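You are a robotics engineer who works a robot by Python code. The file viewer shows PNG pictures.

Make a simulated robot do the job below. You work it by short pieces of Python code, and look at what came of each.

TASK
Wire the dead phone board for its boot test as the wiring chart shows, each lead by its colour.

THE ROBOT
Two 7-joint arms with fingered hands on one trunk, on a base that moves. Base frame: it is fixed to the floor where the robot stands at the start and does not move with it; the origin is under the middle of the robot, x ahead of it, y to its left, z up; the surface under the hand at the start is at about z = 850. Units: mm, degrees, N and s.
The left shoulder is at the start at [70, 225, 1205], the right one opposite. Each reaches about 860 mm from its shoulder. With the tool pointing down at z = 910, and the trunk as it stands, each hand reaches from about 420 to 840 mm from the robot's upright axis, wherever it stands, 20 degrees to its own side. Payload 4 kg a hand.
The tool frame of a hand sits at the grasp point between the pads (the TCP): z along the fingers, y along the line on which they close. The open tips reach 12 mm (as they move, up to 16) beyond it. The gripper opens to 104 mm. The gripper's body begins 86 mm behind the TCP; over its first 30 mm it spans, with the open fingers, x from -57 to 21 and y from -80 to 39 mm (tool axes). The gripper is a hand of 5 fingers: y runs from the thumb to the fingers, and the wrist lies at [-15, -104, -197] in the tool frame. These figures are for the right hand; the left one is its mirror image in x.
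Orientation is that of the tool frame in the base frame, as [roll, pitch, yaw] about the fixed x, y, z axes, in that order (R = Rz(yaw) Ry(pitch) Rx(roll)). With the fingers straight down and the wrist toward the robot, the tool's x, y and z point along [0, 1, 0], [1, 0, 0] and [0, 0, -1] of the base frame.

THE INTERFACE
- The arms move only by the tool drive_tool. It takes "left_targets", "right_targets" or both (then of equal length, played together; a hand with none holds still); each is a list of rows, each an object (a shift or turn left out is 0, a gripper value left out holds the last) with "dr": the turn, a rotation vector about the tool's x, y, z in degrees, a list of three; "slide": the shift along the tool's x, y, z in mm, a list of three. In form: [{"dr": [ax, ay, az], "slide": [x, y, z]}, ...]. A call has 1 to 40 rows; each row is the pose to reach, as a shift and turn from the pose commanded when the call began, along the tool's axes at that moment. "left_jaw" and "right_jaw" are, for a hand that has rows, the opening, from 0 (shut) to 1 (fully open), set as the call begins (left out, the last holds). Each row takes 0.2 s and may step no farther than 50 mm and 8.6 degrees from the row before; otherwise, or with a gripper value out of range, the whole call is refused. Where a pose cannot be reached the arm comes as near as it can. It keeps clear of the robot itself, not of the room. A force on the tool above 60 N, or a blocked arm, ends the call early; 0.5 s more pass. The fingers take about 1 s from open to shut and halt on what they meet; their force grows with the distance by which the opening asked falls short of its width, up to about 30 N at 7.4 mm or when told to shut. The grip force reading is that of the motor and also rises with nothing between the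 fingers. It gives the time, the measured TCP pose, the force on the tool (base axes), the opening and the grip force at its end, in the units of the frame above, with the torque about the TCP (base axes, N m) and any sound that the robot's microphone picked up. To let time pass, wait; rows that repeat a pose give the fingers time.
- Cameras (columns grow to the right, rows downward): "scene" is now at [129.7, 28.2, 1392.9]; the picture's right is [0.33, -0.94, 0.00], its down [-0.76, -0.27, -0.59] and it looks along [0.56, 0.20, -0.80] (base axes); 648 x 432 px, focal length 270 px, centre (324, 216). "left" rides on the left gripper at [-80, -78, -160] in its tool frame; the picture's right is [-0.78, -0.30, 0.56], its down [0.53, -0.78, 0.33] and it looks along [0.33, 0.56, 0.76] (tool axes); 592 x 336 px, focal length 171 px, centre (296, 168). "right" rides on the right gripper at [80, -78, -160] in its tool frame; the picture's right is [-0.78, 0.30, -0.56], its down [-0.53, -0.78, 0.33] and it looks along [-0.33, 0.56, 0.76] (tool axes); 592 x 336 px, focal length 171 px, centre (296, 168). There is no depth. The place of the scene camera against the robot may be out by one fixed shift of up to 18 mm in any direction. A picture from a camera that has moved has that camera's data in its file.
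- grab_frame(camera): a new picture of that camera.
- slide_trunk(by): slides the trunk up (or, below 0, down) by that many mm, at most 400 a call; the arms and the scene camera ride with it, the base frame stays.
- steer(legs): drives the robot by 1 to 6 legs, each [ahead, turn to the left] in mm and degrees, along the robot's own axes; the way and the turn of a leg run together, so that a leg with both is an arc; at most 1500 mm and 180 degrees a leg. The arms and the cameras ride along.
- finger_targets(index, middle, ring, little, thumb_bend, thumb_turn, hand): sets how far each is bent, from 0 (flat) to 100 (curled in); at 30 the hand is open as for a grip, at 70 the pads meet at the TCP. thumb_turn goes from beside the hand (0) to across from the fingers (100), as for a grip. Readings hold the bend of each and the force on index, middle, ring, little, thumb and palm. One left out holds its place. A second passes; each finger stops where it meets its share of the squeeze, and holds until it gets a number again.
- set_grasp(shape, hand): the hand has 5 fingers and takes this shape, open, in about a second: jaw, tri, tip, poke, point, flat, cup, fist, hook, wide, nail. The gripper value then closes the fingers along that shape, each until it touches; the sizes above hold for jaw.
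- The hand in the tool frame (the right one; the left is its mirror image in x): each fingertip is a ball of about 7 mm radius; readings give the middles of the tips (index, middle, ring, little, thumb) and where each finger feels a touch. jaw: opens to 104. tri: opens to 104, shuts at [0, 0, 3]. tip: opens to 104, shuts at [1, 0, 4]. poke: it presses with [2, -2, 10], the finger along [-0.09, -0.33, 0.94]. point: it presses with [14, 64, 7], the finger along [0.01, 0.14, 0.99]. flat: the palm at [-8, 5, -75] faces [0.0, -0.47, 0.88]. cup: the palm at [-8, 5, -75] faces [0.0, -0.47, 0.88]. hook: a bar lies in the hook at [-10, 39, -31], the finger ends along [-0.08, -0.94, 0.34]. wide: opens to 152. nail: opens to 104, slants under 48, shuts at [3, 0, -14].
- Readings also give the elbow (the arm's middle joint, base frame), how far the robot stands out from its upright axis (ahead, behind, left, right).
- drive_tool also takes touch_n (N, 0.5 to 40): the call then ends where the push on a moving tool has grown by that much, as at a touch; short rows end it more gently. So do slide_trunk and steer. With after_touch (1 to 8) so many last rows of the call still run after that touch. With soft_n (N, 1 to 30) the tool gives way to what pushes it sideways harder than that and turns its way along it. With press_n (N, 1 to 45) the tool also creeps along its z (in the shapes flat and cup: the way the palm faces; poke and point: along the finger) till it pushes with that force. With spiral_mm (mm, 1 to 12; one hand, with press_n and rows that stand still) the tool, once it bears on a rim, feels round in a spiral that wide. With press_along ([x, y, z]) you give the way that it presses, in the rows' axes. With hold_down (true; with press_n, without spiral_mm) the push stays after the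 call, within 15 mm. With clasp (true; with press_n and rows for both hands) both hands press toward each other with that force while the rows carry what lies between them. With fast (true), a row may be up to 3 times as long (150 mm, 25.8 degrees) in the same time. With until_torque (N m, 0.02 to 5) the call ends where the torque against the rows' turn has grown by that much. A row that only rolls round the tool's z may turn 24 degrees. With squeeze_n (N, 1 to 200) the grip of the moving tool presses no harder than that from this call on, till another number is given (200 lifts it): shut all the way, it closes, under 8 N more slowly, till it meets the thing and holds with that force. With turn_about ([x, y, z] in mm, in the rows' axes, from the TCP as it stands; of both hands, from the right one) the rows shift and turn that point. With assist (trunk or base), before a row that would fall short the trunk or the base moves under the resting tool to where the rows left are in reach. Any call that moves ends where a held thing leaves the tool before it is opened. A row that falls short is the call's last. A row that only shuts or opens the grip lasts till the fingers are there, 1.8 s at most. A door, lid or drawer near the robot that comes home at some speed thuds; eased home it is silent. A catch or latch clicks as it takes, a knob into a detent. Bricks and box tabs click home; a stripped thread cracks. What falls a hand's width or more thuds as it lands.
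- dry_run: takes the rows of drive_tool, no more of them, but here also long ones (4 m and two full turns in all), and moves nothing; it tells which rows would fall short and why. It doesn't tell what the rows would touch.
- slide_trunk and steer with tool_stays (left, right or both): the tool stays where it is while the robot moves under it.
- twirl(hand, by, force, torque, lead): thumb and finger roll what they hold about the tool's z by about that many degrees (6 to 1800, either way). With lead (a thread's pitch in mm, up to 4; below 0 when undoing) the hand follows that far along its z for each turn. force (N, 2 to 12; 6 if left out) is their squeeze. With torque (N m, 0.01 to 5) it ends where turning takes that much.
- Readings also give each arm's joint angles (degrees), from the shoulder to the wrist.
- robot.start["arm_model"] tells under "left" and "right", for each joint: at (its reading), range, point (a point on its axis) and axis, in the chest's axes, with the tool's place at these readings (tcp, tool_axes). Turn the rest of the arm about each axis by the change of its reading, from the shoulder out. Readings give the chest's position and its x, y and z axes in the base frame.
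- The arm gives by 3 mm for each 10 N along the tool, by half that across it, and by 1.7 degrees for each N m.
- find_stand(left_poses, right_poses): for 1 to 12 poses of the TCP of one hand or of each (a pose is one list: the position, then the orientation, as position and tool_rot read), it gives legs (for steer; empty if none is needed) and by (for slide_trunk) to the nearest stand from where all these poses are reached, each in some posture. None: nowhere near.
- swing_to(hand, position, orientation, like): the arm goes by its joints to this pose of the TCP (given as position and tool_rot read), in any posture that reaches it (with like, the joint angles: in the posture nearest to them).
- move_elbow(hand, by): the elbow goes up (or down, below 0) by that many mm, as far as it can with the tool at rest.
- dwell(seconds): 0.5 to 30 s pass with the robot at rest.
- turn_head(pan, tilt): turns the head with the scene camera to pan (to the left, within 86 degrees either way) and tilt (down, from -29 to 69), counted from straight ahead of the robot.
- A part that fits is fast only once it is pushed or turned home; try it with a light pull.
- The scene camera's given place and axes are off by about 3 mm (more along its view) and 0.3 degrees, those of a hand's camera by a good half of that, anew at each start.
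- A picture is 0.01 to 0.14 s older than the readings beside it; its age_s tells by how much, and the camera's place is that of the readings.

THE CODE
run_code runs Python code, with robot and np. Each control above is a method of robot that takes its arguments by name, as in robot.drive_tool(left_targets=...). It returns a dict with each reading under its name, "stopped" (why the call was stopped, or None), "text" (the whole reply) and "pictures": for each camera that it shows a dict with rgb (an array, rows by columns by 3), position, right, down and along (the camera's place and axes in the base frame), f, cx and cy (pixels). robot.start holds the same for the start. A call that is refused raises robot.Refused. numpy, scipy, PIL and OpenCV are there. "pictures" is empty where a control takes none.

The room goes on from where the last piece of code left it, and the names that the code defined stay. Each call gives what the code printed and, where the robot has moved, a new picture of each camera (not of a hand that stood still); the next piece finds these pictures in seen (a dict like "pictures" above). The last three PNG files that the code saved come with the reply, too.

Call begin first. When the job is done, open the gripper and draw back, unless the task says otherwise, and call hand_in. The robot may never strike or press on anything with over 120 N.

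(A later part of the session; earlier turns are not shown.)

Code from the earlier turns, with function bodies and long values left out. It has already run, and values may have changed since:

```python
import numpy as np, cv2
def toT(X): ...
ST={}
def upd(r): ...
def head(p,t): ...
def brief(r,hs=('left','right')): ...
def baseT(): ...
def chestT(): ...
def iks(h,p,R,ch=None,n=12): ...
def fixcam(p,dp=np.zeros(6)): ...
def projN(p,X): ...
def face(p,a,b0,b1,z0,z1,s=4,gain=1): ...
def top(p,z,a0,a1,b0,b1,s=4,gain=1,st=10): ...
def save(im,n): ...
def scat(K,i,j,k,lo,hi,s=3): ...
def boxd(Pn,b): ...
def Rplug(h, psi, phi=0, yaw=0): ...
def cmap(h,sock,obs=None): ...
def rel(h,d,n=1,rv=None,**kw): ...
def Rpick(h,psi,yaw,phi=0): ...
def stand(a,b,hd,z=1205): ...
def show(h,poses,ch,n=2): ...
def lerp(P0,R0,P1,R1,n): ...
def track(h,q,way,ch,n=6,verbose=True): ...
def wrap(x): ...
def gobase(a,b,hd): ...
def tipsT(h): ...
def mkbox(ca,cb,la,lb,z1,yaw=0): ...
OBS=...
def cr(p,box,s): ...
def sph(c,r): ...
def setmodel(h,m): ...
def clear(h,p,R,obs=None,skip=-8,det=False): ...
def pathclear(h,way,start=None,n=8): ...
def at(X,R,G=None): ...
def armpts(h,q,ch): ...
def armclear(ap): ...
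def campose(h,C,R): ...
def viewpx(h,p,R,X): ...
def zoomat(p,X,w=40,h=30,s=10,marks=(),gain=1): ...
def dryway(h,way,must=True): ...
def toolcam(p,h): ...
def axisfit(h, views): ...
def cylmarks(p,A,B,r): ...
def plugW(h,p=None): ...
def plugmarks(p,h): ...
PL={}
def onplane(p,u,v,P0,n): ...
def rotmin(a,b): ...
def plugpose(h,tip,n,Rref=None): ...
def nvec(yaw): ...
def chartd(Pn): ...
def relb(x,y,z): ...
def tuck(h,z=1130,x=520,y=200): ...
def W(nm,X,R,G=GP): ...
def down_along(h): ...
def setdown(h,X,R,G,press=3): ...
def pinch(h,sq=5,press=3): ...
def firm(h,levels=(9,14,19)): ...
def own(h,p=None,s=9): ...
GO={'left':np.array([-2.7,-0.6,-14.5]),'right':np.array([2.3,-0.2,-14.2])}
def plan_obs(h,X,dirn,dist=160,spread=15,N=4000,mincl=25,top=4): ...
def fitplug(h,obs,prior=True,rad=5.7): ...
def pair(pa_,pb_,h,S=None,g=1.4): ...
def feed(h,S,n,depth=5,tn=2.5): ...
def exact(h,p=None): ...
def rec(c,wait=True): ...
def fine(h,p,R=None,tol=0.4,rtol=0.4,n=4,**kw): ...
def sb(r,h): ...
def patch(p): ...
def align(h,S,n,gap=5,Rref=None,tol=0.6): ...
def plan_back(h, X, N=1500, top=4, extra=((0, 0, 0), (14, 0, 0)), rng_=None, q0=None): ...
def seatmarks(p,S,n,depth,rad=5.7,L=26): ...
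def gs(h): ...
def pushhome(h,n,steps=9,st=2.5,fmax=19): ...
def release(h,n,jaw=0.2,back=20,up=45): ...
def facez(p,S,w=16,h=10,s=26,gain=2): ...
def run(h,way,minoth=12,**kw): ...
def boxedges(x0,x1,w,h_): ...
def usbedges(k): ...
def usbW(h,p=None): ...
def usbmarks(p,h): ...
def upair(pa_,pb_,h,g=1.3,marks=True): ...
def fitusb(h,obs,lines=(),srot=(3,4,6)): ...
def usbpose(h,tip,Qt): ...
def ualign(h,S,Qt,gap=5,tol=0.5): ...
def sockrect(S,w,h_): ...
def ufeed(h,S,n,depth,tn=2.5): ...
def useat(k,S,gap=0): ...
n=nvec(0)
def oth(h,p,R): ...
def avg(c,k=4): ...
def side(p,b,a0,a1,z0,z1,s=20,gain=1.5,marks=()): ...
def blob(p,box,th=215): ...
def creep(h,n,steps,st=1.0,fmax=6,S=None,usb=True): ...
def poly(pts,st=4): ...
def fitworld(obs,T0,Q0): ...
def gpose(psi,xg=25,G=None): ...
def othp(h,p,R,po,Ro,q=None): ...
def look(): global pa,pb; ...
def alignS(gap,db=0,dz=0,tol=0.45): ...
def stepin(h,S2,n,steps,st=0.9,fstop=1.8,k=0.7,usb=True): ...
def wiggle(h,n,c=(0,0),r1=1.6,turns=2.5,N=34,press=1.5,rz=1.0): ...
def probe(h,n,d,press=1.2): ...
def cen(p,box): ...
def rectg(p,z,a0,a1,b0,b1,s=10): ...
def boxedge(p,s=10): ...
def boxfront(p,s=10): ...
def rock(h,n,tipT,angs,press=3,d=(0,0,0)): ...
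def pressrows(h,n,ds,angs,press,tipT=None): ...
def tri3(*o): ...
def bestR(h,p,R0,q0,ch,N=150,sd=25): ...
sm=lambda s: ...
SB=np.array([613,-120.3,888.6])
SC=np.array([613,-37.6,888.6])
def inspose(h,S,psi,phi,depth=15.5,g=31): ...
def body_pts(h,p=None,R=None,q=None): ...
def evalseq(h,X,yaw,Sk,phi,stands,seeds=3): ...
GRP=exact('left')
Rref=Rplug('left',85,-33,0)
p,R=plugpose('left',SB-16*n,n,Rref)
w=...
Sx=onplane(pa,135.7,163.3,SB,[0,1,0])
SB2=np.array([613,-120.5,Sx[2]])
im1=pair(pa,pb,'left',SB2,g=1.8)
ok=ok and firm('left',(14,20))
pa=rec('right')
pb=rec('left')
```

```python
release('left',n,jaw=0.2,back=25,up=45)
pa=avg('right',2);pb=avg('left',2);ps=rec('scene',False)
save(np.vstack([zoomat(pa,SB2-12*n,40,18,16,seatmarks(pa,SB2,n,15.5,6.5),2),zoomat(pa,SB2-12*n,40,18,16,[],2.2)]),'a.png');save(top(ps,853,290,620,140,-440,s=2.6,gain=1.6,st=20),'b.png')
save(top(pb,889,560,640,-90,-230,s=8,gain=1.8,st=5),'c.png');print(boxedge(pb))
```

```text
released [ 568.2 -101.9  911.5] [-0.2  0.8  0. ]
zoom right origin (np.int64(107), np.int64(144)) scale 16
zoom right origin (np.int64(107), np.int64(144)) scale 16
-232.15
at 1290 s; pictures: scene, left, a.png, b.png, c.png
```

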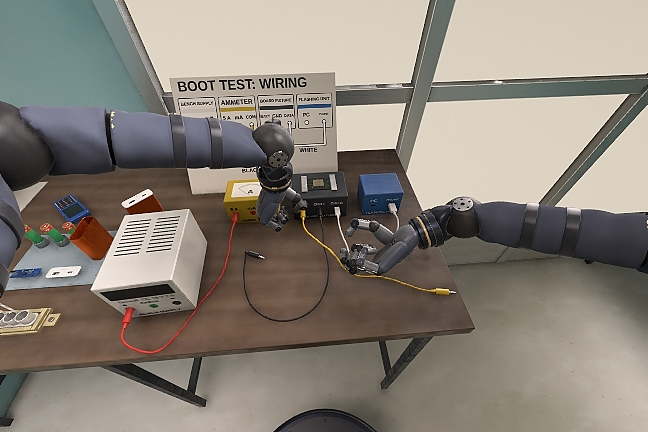

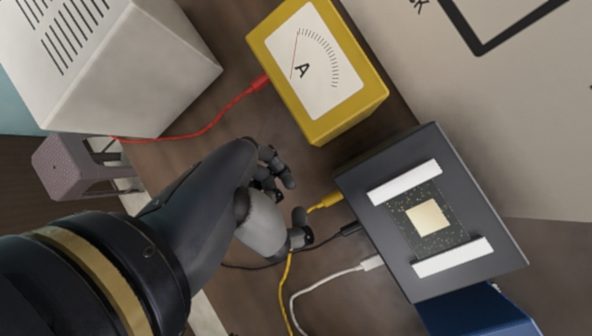

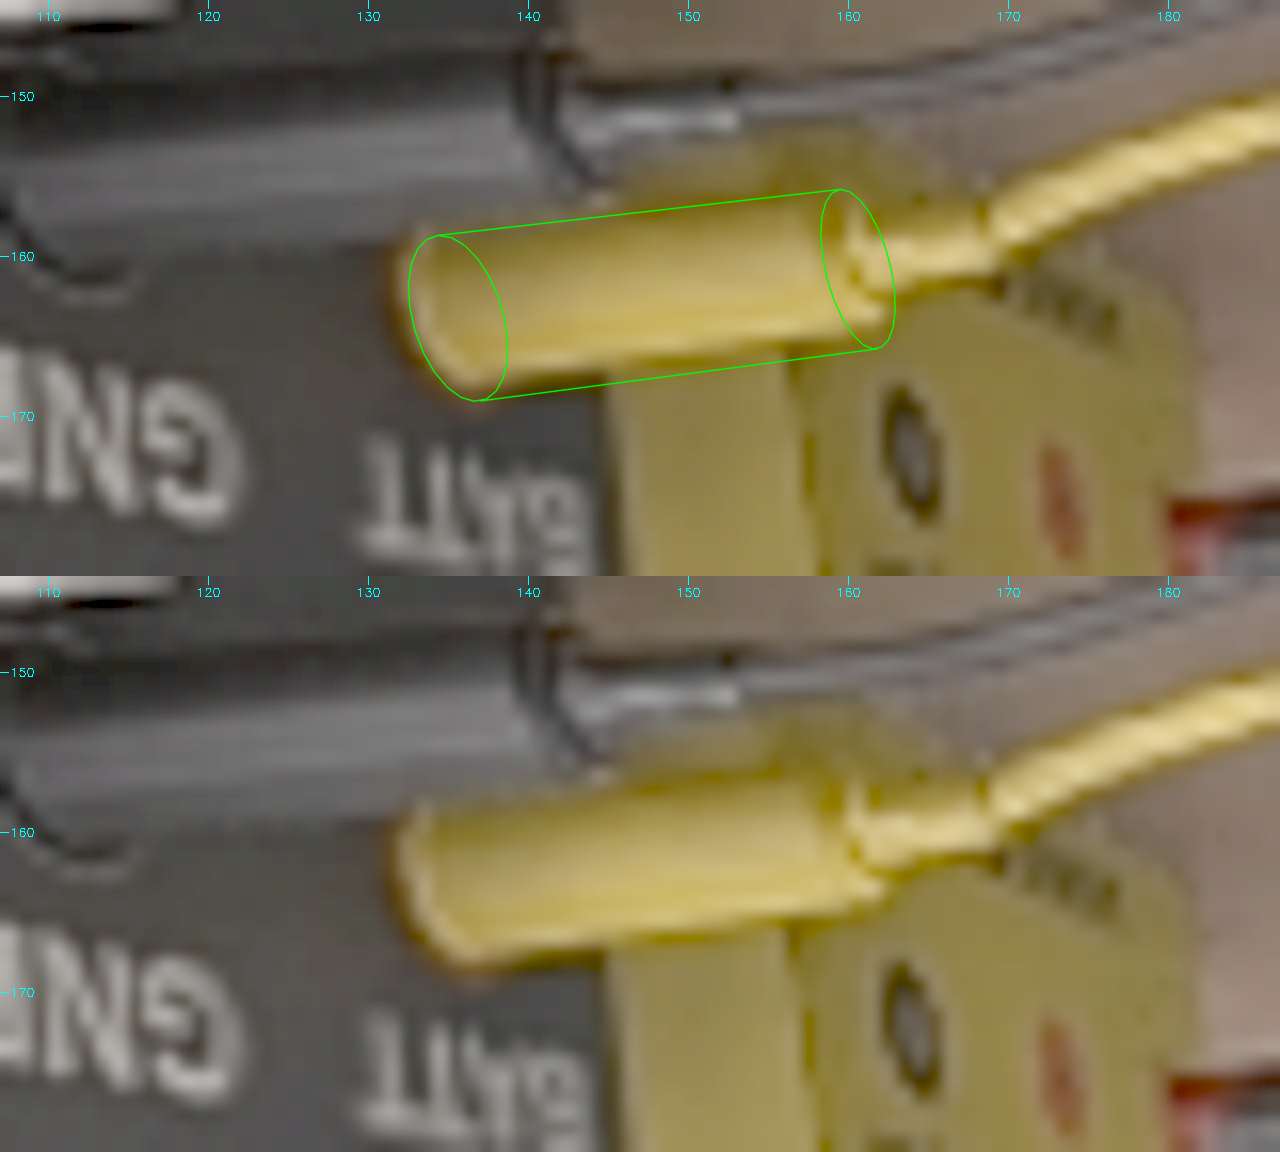

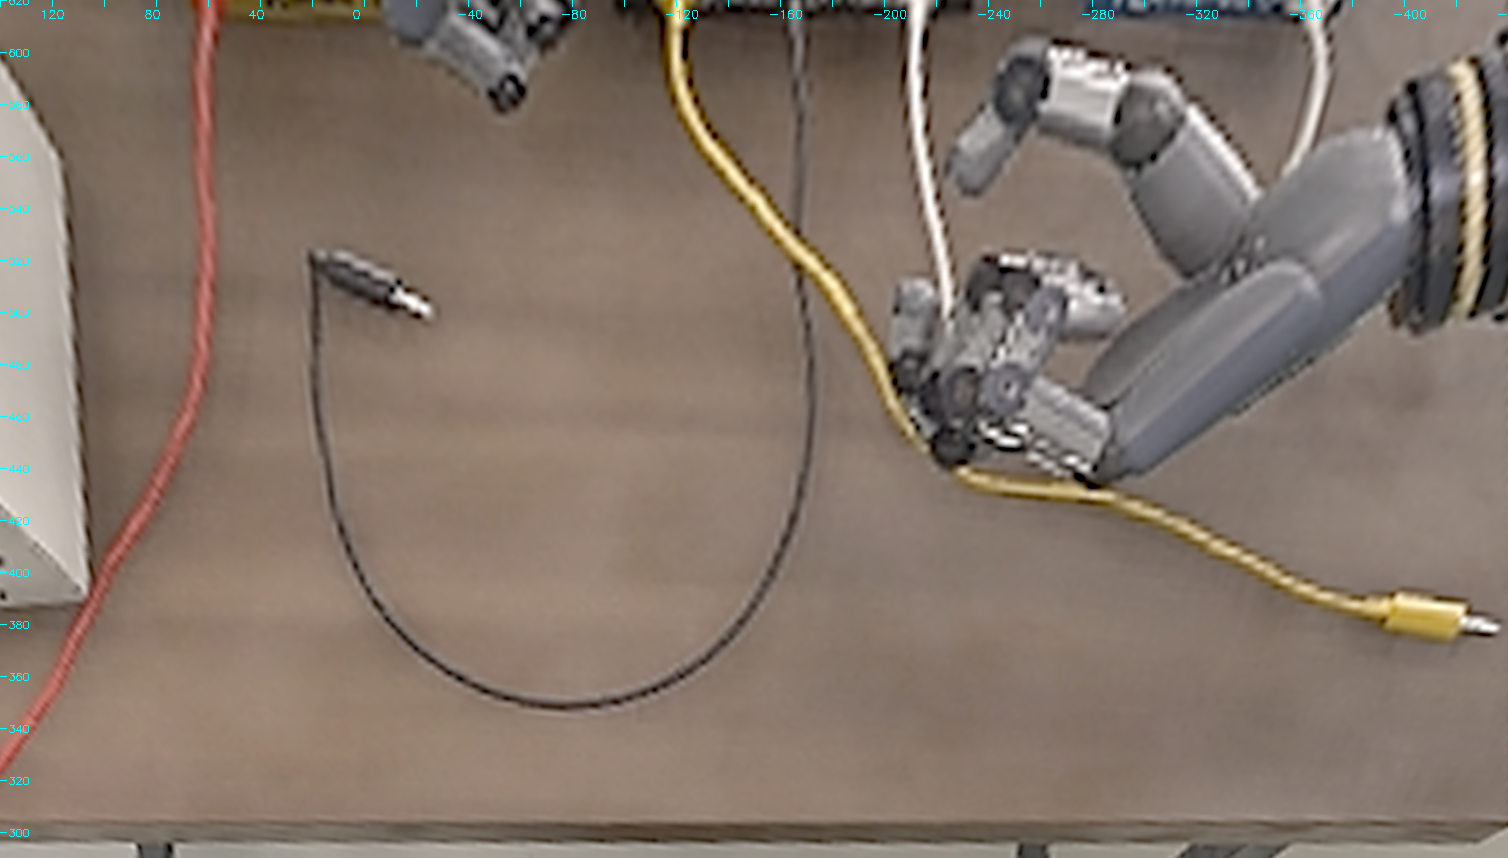

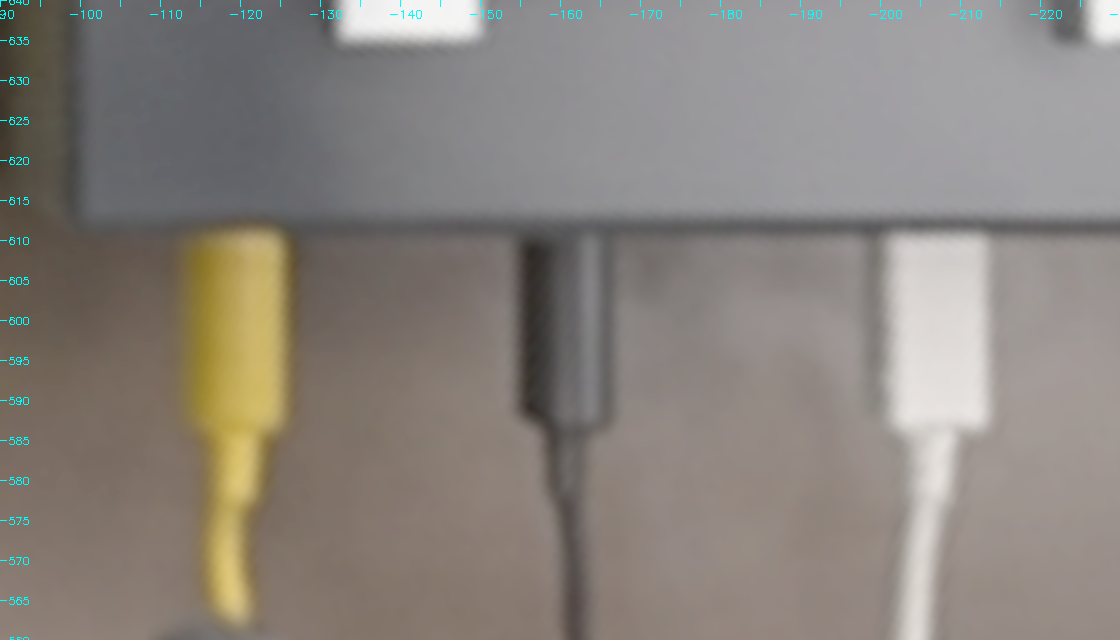

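```python
OBS['batt']=mkbox(583,-120.3,60,14,895.6)
print('L');_=evalseq('left',(382,-404),-100,SC,-10,[(a_,b_,h_,z_) for a_ in(-60,-160) for b_,h_ in((-300,-15),(-400,-5),(-250,-25),(-127,-30)) for z_ in(1130,1220)],4)
print('R');_=evalseq('right',(382,-404),-100,SC,10,[(a_,b_,h_,z_) for a_ in(5,60) for b_,h_ in((-127,15),(-50,5),(-50,20),(50,0)) for z_ in(1205,1320)],4)
```

```text
L
(25, (-160, -400, -5, 1130), [81, 33, -97, 110, -139, 66, -93], [88, 25, -101, 27, -108, 81, -76])
(18, (-160, -400, -5, 1130), [46, 26, -55, 110, 26, -85, 58], [79, 23, -58, 27, 33, -88, 99])
(18, (-160, -127, -30, 1130), [91, 18, -109, 92, -131, 72, -70], [93, 46, -105, 65, -105, 95, -38])
(14, (-60, -400, -5, 1130), [83, 34, -104, 128, -146, 77, -77], [92, 49, -102, 75, -113, 89, -53])
(13, (-60, -400, -5, 1130), [47, 31, -66, 128, 23, -93, 74], [74, 48, -71, 75, 51, -100, 120])
(13, (-60, -127, -30, 1130), [96, 11, -115, 104, -129, 79, -53], [94, 57, -105, 94, -105, 102, -20])
(12, (-160, -300, -15, 1130), [58, 27, -70, 108, 28, -85, 78], [75, 38, -67, 53, 45, -99, 117])
(11, (-60, -400, -5, 1220), [32, 30, -66, 120, 10, -81, 70], [50, 38, -41, 70, 26, -100, 111])
R
(20, (5, -127, 15, 1320), [45, 63, -84, 93, -85, 86, 54], [72, -2, -109, 46, -107, 88, -16])
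(20, (60, -127, 15, 1320), [35, 67, -78, 104, -89, 83, 59], [75, 1, -112, 63, -105, 89, -4])
(19, (5, -50, 5, 1320), [55, 57, -92, 83, -85, 90, 42], [73, -4, -110, 49, -110, 86, -21])
(19, (60, -50, 5, 1320), [47, 63, -87, 94, -89, 88, 48], [75, 1, -113, 66, -108, 88, -9])
(18, (5, 50, 0, 1320), [59, 55, -95, 69, -86, 93, 26], [75, 5, -111, 60, -112, 83, -23])
(17, (5, -50, 20, 1320), [28, 76, -70, 92, -84, 83, 42], [76, 20, -111, 71, -108, 86, -8])
(17, (60, 50, 0, 1320), [51, 63, -89, 82, -90, 92, 31], [76, 10, -114, 76, -112, 85, -12])
(15, (60, -50, 20, 1320), [12, 80, -61, 102, -86, 77, 46], [76, 22, -114, 84, -108, 87, 3])
at 1290 s; pictures: none, as the robot has not moved
```

```python
t,R=exact('left')
w=[('up',np.array([520,20,1030.]),Rplug('left',82,-10,30))];print(track('left',np.array(ST['left_joint angles']),w,chestT())[:2]);run('left',w,step=25,mincl=8)
Rk=Rplug('right',88,-1,80);pk=at((382,-403,857),Rk,GO['right'])
show('right',[('pick',pk,Rk)],chestT(),n=4)
for yawend in (-60,-80):
  w=[('up',pk+[0,0,40],Rk),('m1',np.array([400,-330,885.]),Rplug('right',88,0,20)),('m2',np.array([415,-210,885.]),Rplug('right',88,10,-35)),('e',np.array([440,-90,845.]),Rplug('right',88,0,yawend))]
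  for q in iks('right',pk,Rk,None,n=10)[:3]:print(np.round(q),track('right',q,w,chestT(),verbose=False))
```

```text
up [ 112   29 -113   96  -76  104   10] m 11 e 0.0 elb [ 381.  209. 1306.]
(np.float64(10.96266278653249), np.float64(8.058099379504022e-05))
goto left stop None err [-4.3 -1.6 -1.6] 0.4
   pick [ 18  66 -50 136  17 -72  74] 8 elb [  88. -657. 1062.] wr [ 272. -408. 1038.]
   pick [ -6  44 -17 136  15 -80  47] 8 elb [  28. -582.  957.] wr [ 272. -408. 1038.]
[  8.  61. -38. 136.  17. -74.  67.] (np.float64(2.0), np.float64(95.90439444770756), array([  91.8,  -21. , -145. ,   43.2,  153.2,  -93.7,  170. ]))
[ 13.  64. -43. 136.  17. -73.  70.] (np.float64(2.0), np.float64(128.66888400661136), array([  78.6,  -21. , -145. ,   18.8,  156.5, -106.9,  170. ]))
at 1292 s; pictures: scene, left
```

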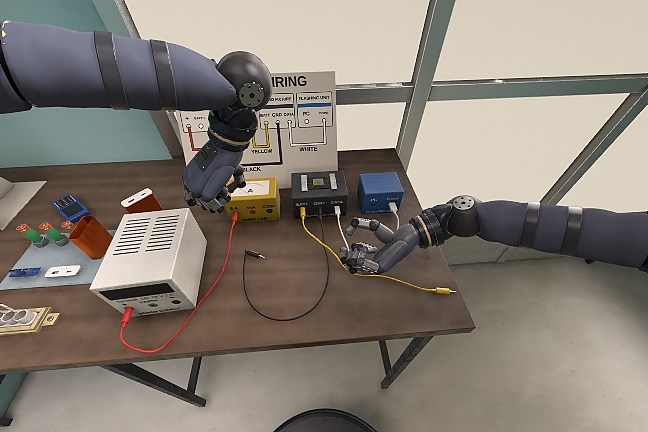

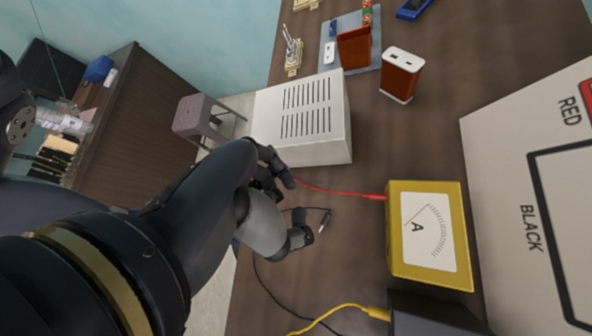

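```python
r=upd(robot.slide_trunk(by=110));r=upd(robot.steer(legs=[[0,19.5]]));head(-15,50);print(baseT(),chestT()[0]);brief(ST)
Rk=Rplug('right',84,-1.5,-100);pk=at((382,-403,857),Rk,GO['right'])
hovR=pk+[8,25,70]
show('right',[('hov',hovR,Rk)],chestT(),n=3)
t,R=exact('right')
w=[('a',np.array([480,-200,1080.]),Rplug('right',80,20,0)),('b',np.array([430,-330,1000.]),Rplug('right',84,5,-60)),('hov',hovR,Rk)]
print(track('right',np.array(ST['right_joint angles']),w,chestT())[:2])
```

```text
[   0.8 -125.6   14.7] [   3.2 -126.6 1313.5]
t=1297 stop=None
 left p=[ 439.4  182.7 1139.2] rpy=[-169.8    8.1 -129.5] F=[ 0.2 -0.2 -0.3] gap=21.4 ff=[0.0, 0.0, 0.0, 0.1, 0.1, 0.0] q=[ 113   28 -115   98  -74  103   10]
 right p=[ 443.2  -39.9 1079.2] rpy=[-80.2  40.3   6.6] F=[ 0.5 -0.5  0.3] gap=23.4 ff=[0.0, 0.0, 0.0, 0.0, 0.0, 0.1] q=[  75   52 -102  106  -24   40  -53]
   hov [ 54  66 -83 103 -79  92  60] 23 elb [ 321. -581. 1227.] wr [ 504. -361. 1104.]
   hov [  46   66  -73  103   98  -95 -119] 20 elb [ 312. -581. 1211.] wr [ 504. -361. 1105.]
   hov [  91  -21  131  103 -118  -71  141] 2 elb [ 405. -147. 1306.] wr [ 504. -361. 1105.]
   a [ 100   44 -105  123  -96   97    7] m 18 e 0.0 elb [ 422. -473. 1352.]
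   b [  86   57 -105  114  -82  101   45] m 14 e 0.0 elb [ 384. -534. 1293.]
   hov [ 58  67 -89 103 -78  90  60] m 15 e 0.0 elb [ 326. -580. 1236.]
(np.float64(14.171902350602622), np.float64(0.00010490751775645047))
at 1297 s; pictures: scene, right, left
```

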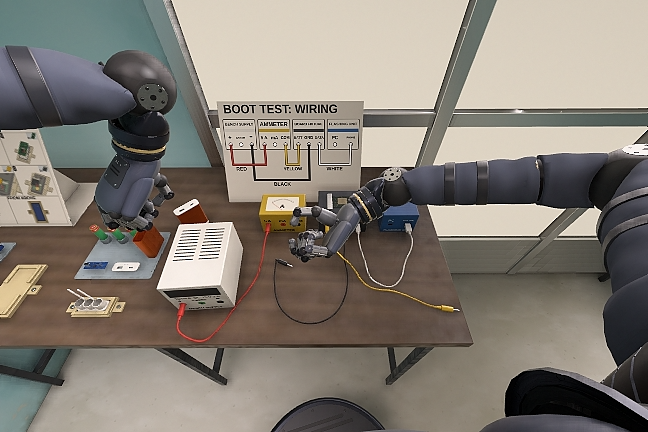

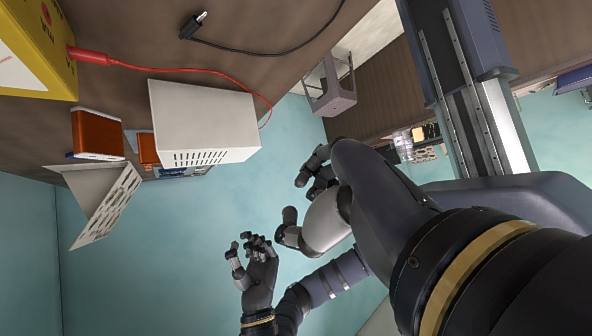

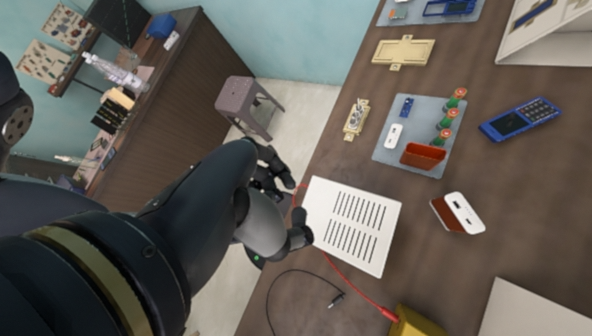

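```python
run('right',w,step=30,rstep=7,mincl=10,jaw=0.23)
pr=avg('right',2);save(top(pr,857,345,425,-350,-450,s=9,gain=1.5,st=5),'a.png')
VIRT={'right':[inspose('right',SC,84,18,-45),inspose('right',SC,84,18,-15),inspose('right',SC,84,18)]}
print(clear('right',*VIRT['right'][-1],det=True),track('right',np.array(ST['right_joint angles']),[('p',pk,Rk),('m',np.array([470,-200,900.]),Rplug('right',84,10,-20)),('a',)+VIRT['right'][1],('in',)+VIRT['right'][2]],chestT())[:2])
RES=[]
for dirn,dist in (([-0.45,0.72,0.55],230),([-0.7,0.6,0.35],170)):
    RES+=plan_obs('left',SC-[15,0,0],dirn,dist=dist,spread=10,mincl=15,N=6000,top=4)
```

```text
p [ 47  64 -85  94 -83  85  52] m 29 e 0.0 elb [ 317. -574. 1206.]
   m [  78   30 -113  100 -102   91   22] m 22 e 0.0 elb [ 443. -400. 1250.]
   a [  75    6 -109   62 -105   83  -10] m 25 e 0.0 elb [ 437. -260. 1223.]
   in [  73    3 -106   53 -105   82  -17] m 26 e 0.0 elb [ 433. -248. 1218.]
{'amm': 3.7, 'fix': 17.4} (np.float64(22.12544184985275), np.float64(0.00021789303654988948))
[437. -69. 939.] [ -98.  -18. -168.] cl 28 20 41 D 199 [-44.  67.  59.] [ 56.  31. -87.  90. -74.  50. -45.] [ 210.  318. 1154.] [477. 104.]
[440. -60. 939.] [-106.  -28. -152.] cl 27 16 55 D 221 [-50.  69.  52.] [ 58.  33. -88.  94. -77.  49. -24.] [ 209.  326. 1164.] [482. 168.]
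[432. -65. 930.] [ -97.  -13. -163.] cl 17 27 31 D 216 [-53.  67.  53.] [ 54.  35. -88.  96. -82.  41. -40.] [ 192.  332. 1151.] [468. 117.]
[443. -59. 998.] [ -83.  -25. -165.] cl 33 18 47 D 231 [-46.  71.  53.] [ 50.  37. -79.  94. -59.  47. -51.] [ 175.  339. 1144.] [458.  77.]
338 [0, 7, 0, 0]
[ 475. -116.  911.] [ -93.  -10. -137.] cl 18 16 41 D 208 [-77.  47.  43.] [  37.   25.  -78.   98. -139.   34.   13.] [ 165.  273. 1074.] [440. 138.]
[ 479. -124.  948.] [ -85.  -15. -141.] cl 16 18 35 D 205 [-74.  49.  47.] [  39.   27.  -78.   98. -125.   25.    4.] [ 168.  284. 1083.] [435. 102.]
[ 452. -106.  901.] [-106.  -11. -142.] cl 20 23 52 D 209 [-71.  47.  52.] [  51.   26.  -91.   99. -124.   41.   12.] [ 212.  292. 1127.] [475. 151.]
[ 446. -116.  908.] [-100.   -8. -146.] cl 23 33 50 D 212 [-74.  44.  51.] [  46.   27.  -87.  101. -129.   37.    7.] [ 190.  292. 1106.] [475. 121.]
12 [0, 2, 1, 0]
at 1306 s; pictures: scene, right, a.png
```

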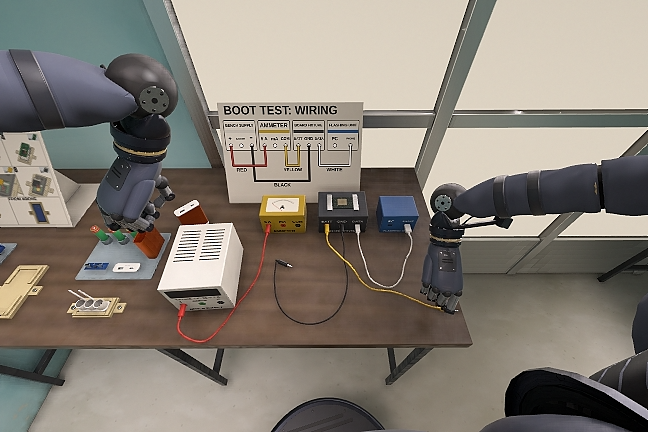

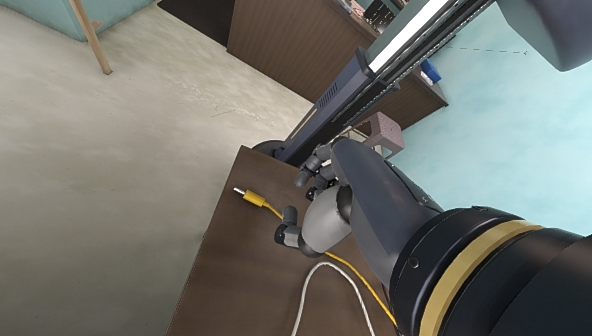

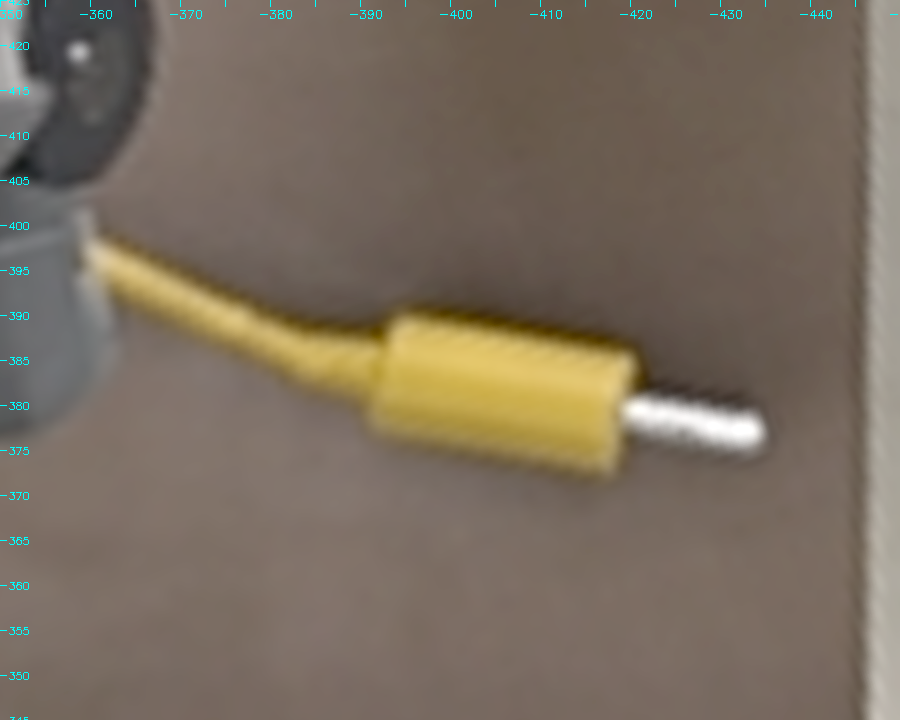

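```python
RES=[]
for dirn,dist in (([-0.25,0.82,0.52],235),([-0.28,0.86,0.42],290)):
    RES+=plan_obs('left',SC,dirn,dist=dist,spread=6,mincl=15,N=6000,top=4)
```

```text
[700.  37. 950.] [170. -41.  -6.] cl 17 35 78 D 229 [-25.  82.  51.] [ 67.   1. -77.  16. -45.  57.  37.] [ 314.  170. 1194.] [347. 105.]
[465.  36. 992.] [-138.  -56. -137.] cl 20 28 96 D 275 [-18.  86.  47.] [ 71.  23. -92.  58. -47.  95. -27.] [ 271.  289. 1216.] [481. 262.]
[725.  49. 952.] [178. -43.  -4.] cl 27 42 90 D 222 [-21.  80.  56.] [ 68.   1. -78.  19. -50.  48.  43.] [ 316.  171. 1199.] [348.  69.]
[720.  33. 957.] [179. -47.  -1.] cl 21 25 79 D 201 [-30.  75.  59.] [ 67.   8. -82.  39. -55.  33.  54.] [ 300.  212. 1189.] [358.  73.]
477 [1, 0, 0, 0]
[493.   3. 951.] [-140.  -51. -111.] cl 15 18 73 D 269 [-36.  84.  40.] [ 64.  28. -86.  72. -56.  70.  -5.] [ 243.  307. 1187.] [398. 252.]
[463.  38. 992.] [-130.  -55. -135.] cl 15 32 94 D 293 [-26.  86.  44.] [ 68.  30. -88.  69. -48.  85. -24.] [ 242.  321. 1209.] [460. 246.]
[456.  24. 991.] [-130.  -55. -133.] cl 16 28 93 D 289 [-32.  84.  44.] [ 67.  32. -87.  74. -49.  80. -20.] [ 232.  329. 1204.] [468. 248.]
[ 469.   35. 1010.] [-114.  -57. -147.] cl 22 17 89 D 294 [-27.  86.  43.] [ 66.  32. -85.  70. -44.  83. -30.] [ 229.  330. 1201.] [466. 208.]
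991 [0, 0, 0, 0]
at 1306 s; pictures: none, as the robot has not moved
```

```python
pO,RO=RES[1];pO=pO+[-8,0,3]
w=[('a',pO+[-10,40,80],RO),('o',pO,RO)];print(track('left',np.array(ST['left_joint angles']),w,chestT())[:2])
run('left',w,step=25,rstep=7,mincl=12)
Rk=Rplug('right',85,-1.0,-99);XK=(382.0,-403.8);pk=at(XK+(857,),Rk,GO['right'])
run('right',[('h',pk+[0,0,30],Rk)],step=15,mincl=10)
setdown('right',XK,Rk,GO['right'],press=4)
pb=rec('right');save(own('right',pb),'a.png')
```

```text
a [ 78  33 -90  70 -43  99 -21] m 14 e 0.0 elb [ 246.  337. 1260.]
   o [ 70  25 -89  62 -49  95 -25] m 17 e 0.0 elb [ 264.  297. 1213.]
(np.float64(13.888618127722665), np.float64(0.0004112053581801885))
goto right stop None err [-2.3 -2.8  1.9] 0.4
goto right stop None err [ 1.6  2.5 -2. ] 0.4
down (array([ 363.8, -400.4,  856. ]), array([ 402.1, -405.9,  856.9])) [-0.7 -0.5  2.7]
  tips [2.4, 18.7, -14.0] [2.2, -19.9, -15.3] touch [[-2.3, -21.9, -7.8]] ff [0.0, 0.1, 0.1, 0.0, 3.0, 0.0] gap 24.3
at 1319 s; pictures: scene, right, left, a.png
```

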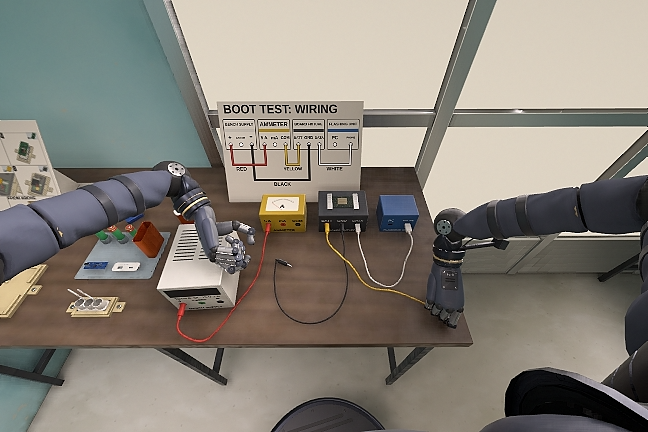

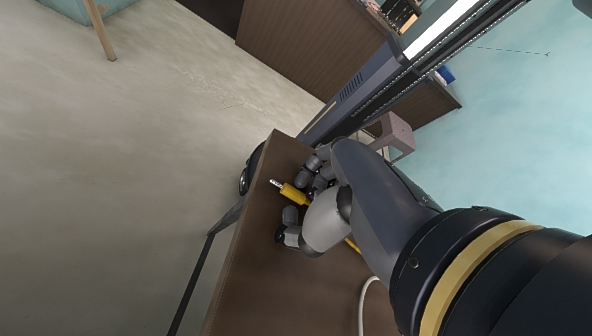

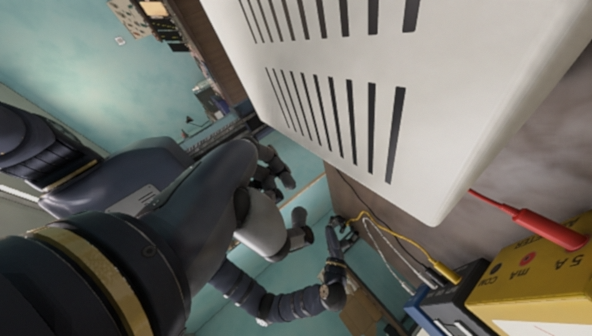

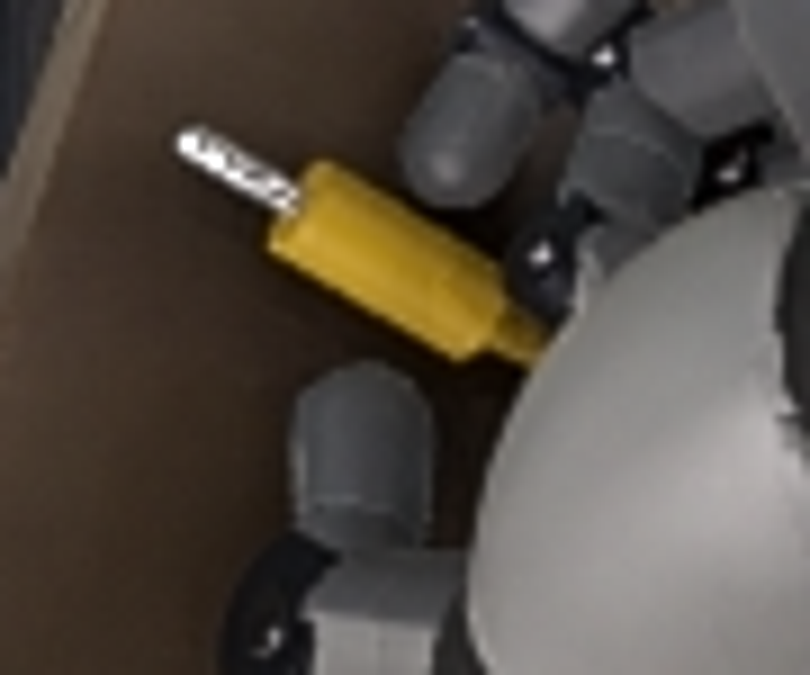

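```python
pinch('right',sq=5,press=3)
GRP=exact('right')
PL['right']=(GRP[1].T@(np.array([377.0,-435,857])-GRP[0]),GRP[1].T@nvec(-99));print(PL['right'])
rel('right',(0,0,8),2,hold=1);gs('right')
assert ST['right_finger forces'][0]>2
rel('right',(5,10,40),4)
Rref=Rplug('right',85,15,0);p,R=plugpose('right',SC-30*n,n,Rref)
w=[('a',np.array([390,-340,895.]),Rplug('right',85,0,-55)),('b',np.array([400,-200,895.]),Rplug('right',85,8,-15)),('c',np.array([450,-75,890.]),Rplug('right',85,15,5)),('pre',p,R)]
print(track('right',np.array(ST['right_joint angles']),w,chestT())[:2],[oth('right',x[1],x[2]) for x in w])
run('right',w,step=18,rstep=6,mincl=2,minoth=10);gs('right')
pa=rec('left');pb=rec('right');save(pair(pa,pb,'right',SC,g=1.6),'a.png')
```

```text
pinch None (array([ 373.2, -403.5,  856.1]), array([ 395.4, -405.3,  856.7])) [-0.6  0.1  2.9]
  tips [4.1, 9.1, -14.1] [2.6, -13.1, -15.1] touch [[4.3, 5.6, -12.0], [2.8, -8.1, -14.1]] ff [6.9, 0.0, 0.0, 0.0, 6.0, 0.0] gap 7.0
(array([ 34. ,  -0.2, -10.1]), array([1. , 0. , 0.1]))
  tips [3.3, 8.4, -12.0] [2.6, -13.1, -15.1] touch [[3.6, 3.8, -13.1], [1.5, -6.5, -13.5]] ff [4.4, 0.0, 0.0, 0.1, 4.3, 0.0] gap 6.5
   a [  67   53 -103  109  -95   97   41] m 18 e 0.0 elb [ 379. -522. 1226.]
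   b [  78   28 -117  111 -103   92   30] m 19 e 0.0 elb [ 444. -389. 1245.]
   c [  79   13 -115   95 -105   86    9] m 24 e 0.0 elb [ 450. -302. 1247.]
   pre [  75    5 -110   64 -103   86   -9] m 28 e 0.0 elb [ 437. -253. 1225.]
(np.float64(18.206544913267123), np.float64(0.00012694002879553578)) [268, 148, 62, 29]
goto right stop None err [-1.9 -2.7 -2.8] 0.1
goto right stop None err [0.3 4.8 0.4] 0.4
  tips [3.4, 9.4, -14.3] [2.6, -13.1, -15.1] touch [[4.1, 4.9, -12.5], [3.4, -7.1, -14.1]] ff [5.1, 0.1, 0.1, 0.1, 5.0, 0.0] gap 7.0
zoom left origin (np.int64(408), np.int64(209)) scale 10
zoom right origin (np.int64(257), np.int64(172)) scale 15
at 1332 s; pictures: scene, right, a.png
```

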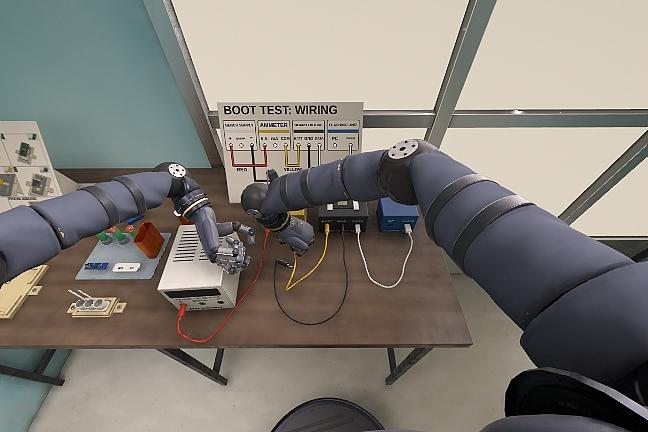

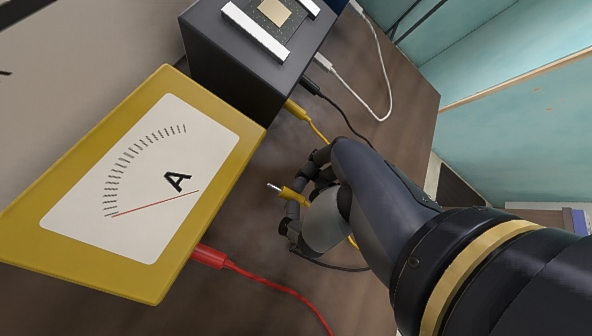

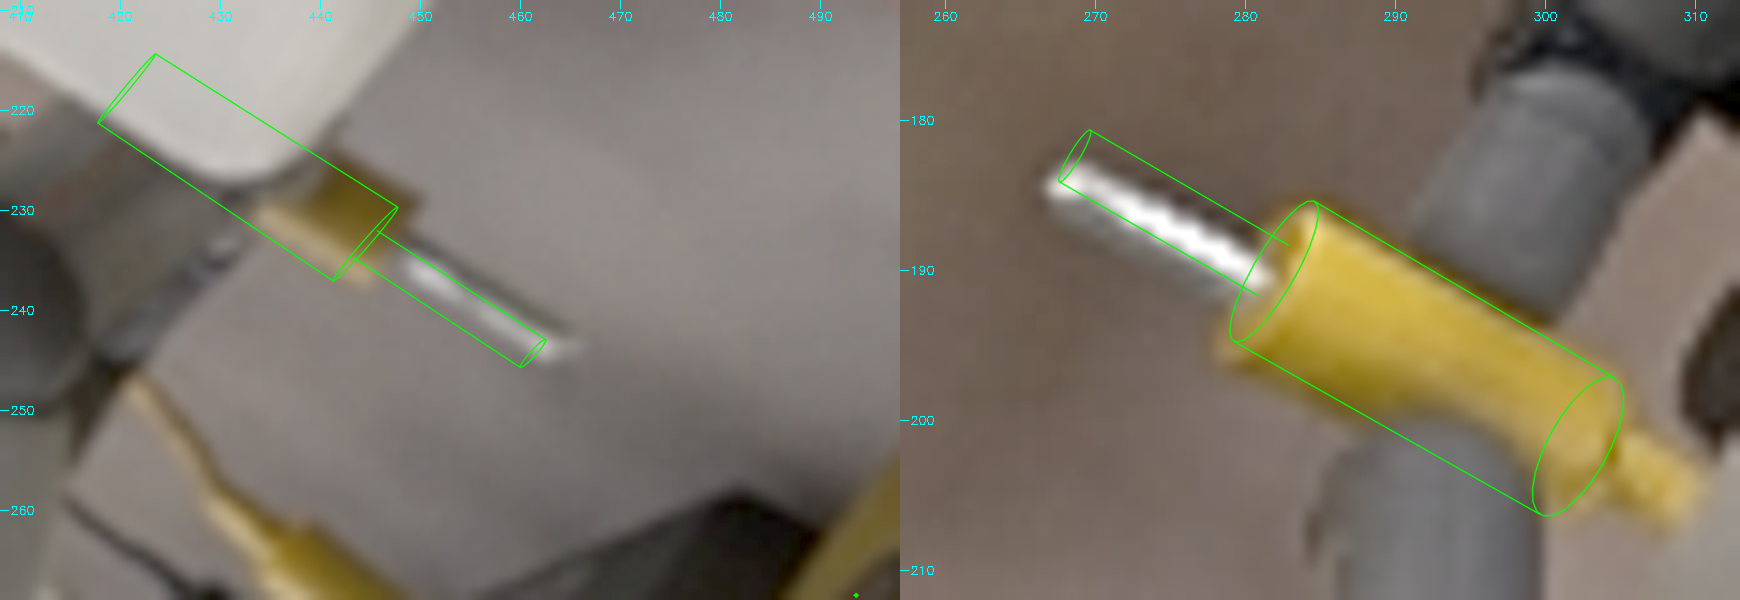

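```python
fitplug('right',[(pa,'axis',(465,244.0)),(pa,'axis',(447,232.8)),(pb,'tip',(266.7,184.3)),(pb,'root',(281.4,191.2)),(pb,'axis',(308,204))])
align('right',SC,n,gap=12,Rref=Rref,tol=0.9)
pa=avg('left',2);pb=rec('right');save(pair(pa,pb,'right',SC,g=1.6),'a.png');save(zoomat(pa,SC-6*n,25,18,22,[],2),'b.png')
```

```text
tip [33.9 -2.  -7.9] dir [98.8 -3.7 14.8] psi 81.5 side -2.1 grasp-to-root 15.2 res [ 0.8 -1.6  0.   0.6 -0.3 -0.3 -0.6  0.2  0.2 -0.1 -1.5  0.2  0.3  0.2]
aligned [-10.8  -0.6   0. ] [100.   -0.4  -0.1] 1
zoom left origin (np.int64(425), np.int64(223)) scale 10
zoom right origin (np.int64(256), np.int64(173)) scale 15
zoom left origin (np.int64(461), np.int64(245)) scale 22
at 1335 s; pictures: scene, right, a.png, b.png
```

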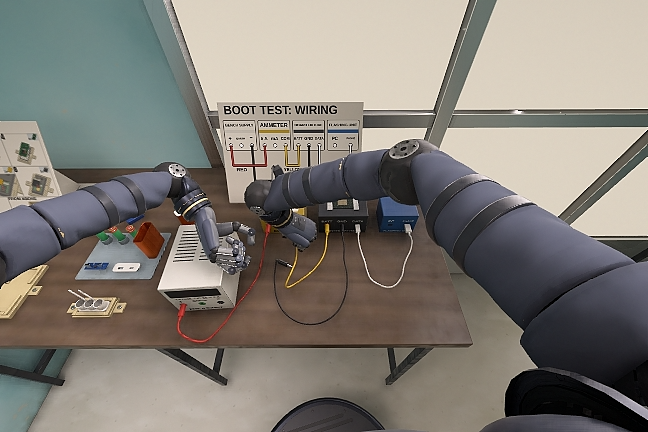

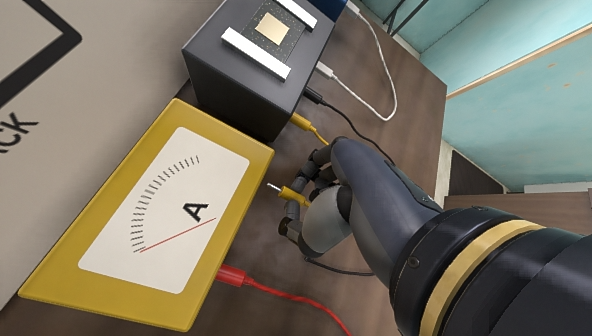

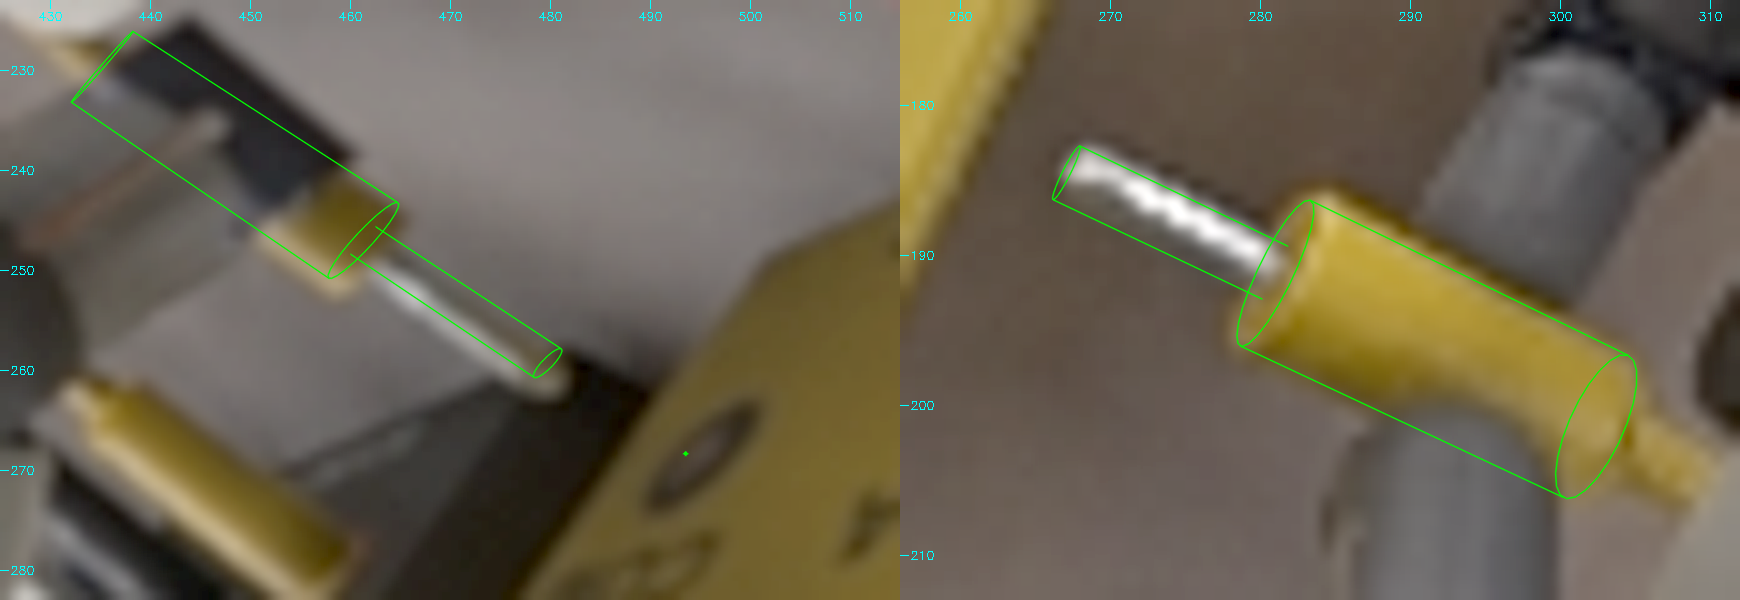

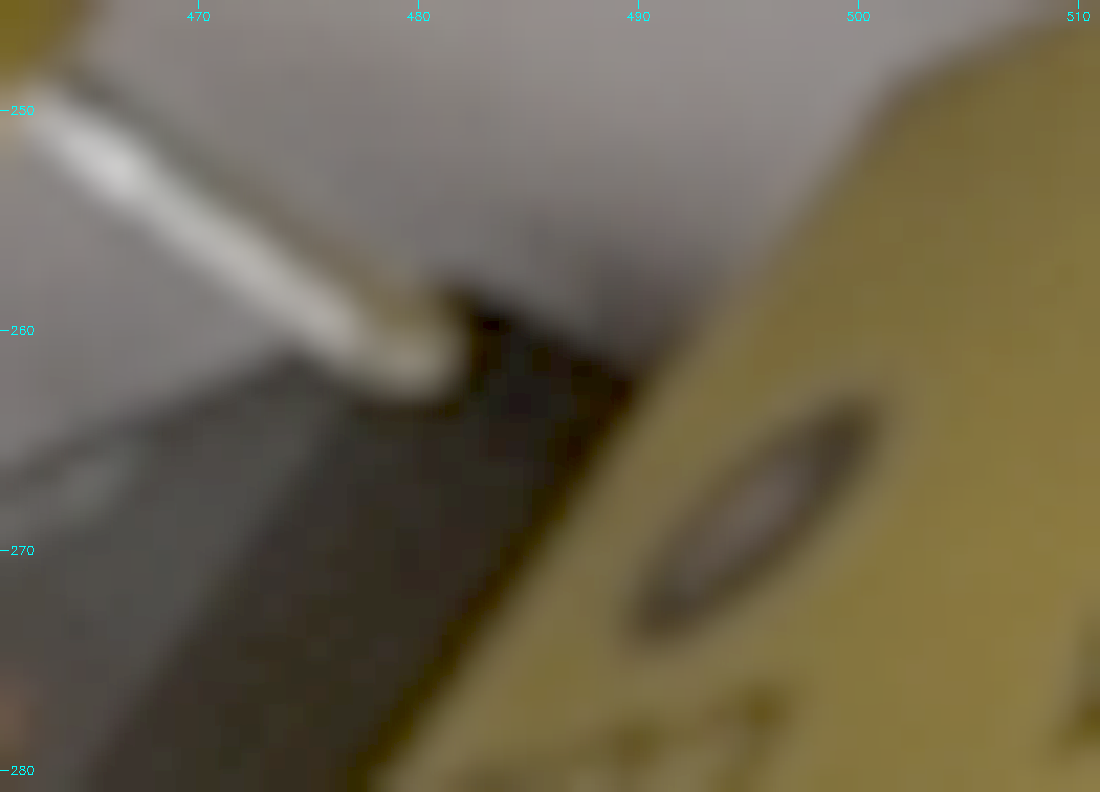

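```python
im=top(pb,889.5,560,625,70,-135,s=7,gain=1.3,st=5).copy()
for b in(46.8,-37.6,-120.3):cv2.line(im,(int((70-b)*7),0),(int((70-b)*7),455),(0,255,0),1)
save(im,'a.png')
fitplug('right',[(pa,'axis',(481+0.9,261.3-1.3+0.6)),(pa,'axis',(462+0.9,247.8-1.3+0.6)),(pb,'tip',(267.0,184.3)),(pb,'root',(281.4,191.0)),(pb,'axis',(308,204))])
print(projN(pa,SC)[0],plugW('right',pa)[0]-SC,plugW('right',pb)[0]-SC)
```

```text
tip [33.6 -1.6 -7.4] dir [98.6 -2.6 16.4] psi 80.5 side -1.5 grasp-to-root 14.7 res [ 0.8 -1.7  0.   0.3 -0.2 -0.4 -0.4  0.   0.2 -0.1 -1.5  0.6  0.1 -0.1]
[493.5 268.3] [-10.9  -0.5  -0.6] [-11.   -0.4  -0.8]
at 1335 s; pictures: a.png
```

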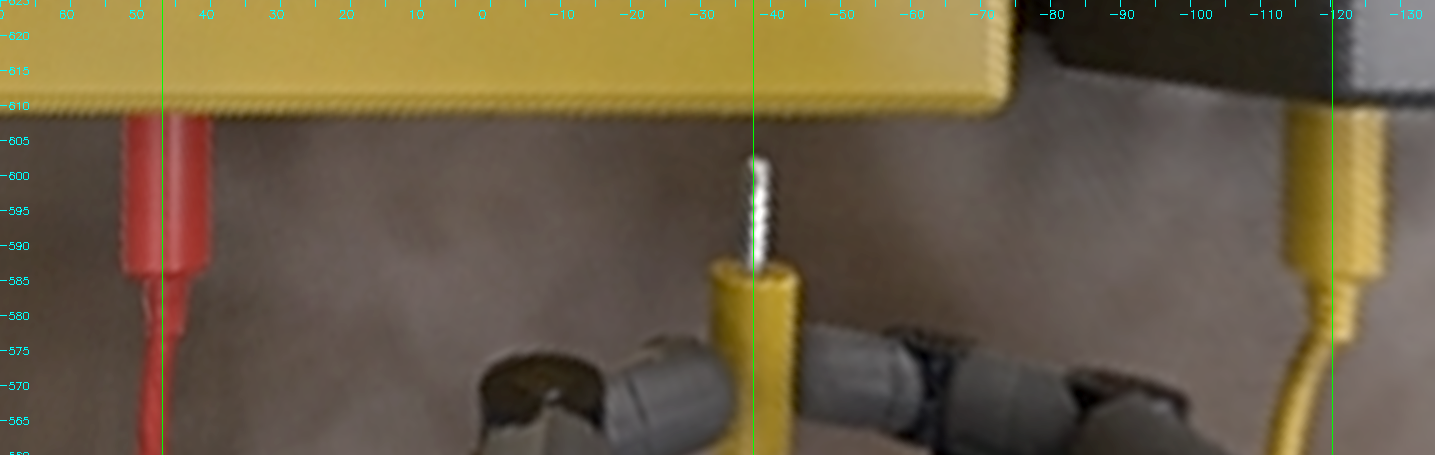

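```python
fitplug('right',[(pa,'axis',(479.3,260.9)),(pa,'axis',(460.3,247.4)),(pb,'tip',(267.0,184.3)),(pb,'root',(281.4,191.0)),(pb,'axis',(308,204))])
print(plugW('right',pa)[0]-SC,plugW('right',pa)[1])
align('right',SC,n,gap=4,Rref=Rref,tol=0.7)
pa=avg('left',2);pb=rec('right');save(zoomat(pa,SC-6*n,25,18,22,[],2),'b.png')
```

```text
tip [34.3 -2.6 -9.6] dir [99.1 -4.4 12.7] psi 82.7 side -2.5 grasp-to-root 15.0 res [ 0.3 -0.6  0.1  0.3 -0.1 -0.3 -0.3  0.   0.1 -0.1 -0.5  0.2 -0.2  0.1]
[-10.6  -0.2   1.7] [ 1. -0.  0.]
aligned [-3.6  0.6  0.2] [100.    0.6   0.3] 5
zoom left origin (np.int64(461), np.int64(245)) scale 22
at 1340 s; pictures: scene, right, b.png
```

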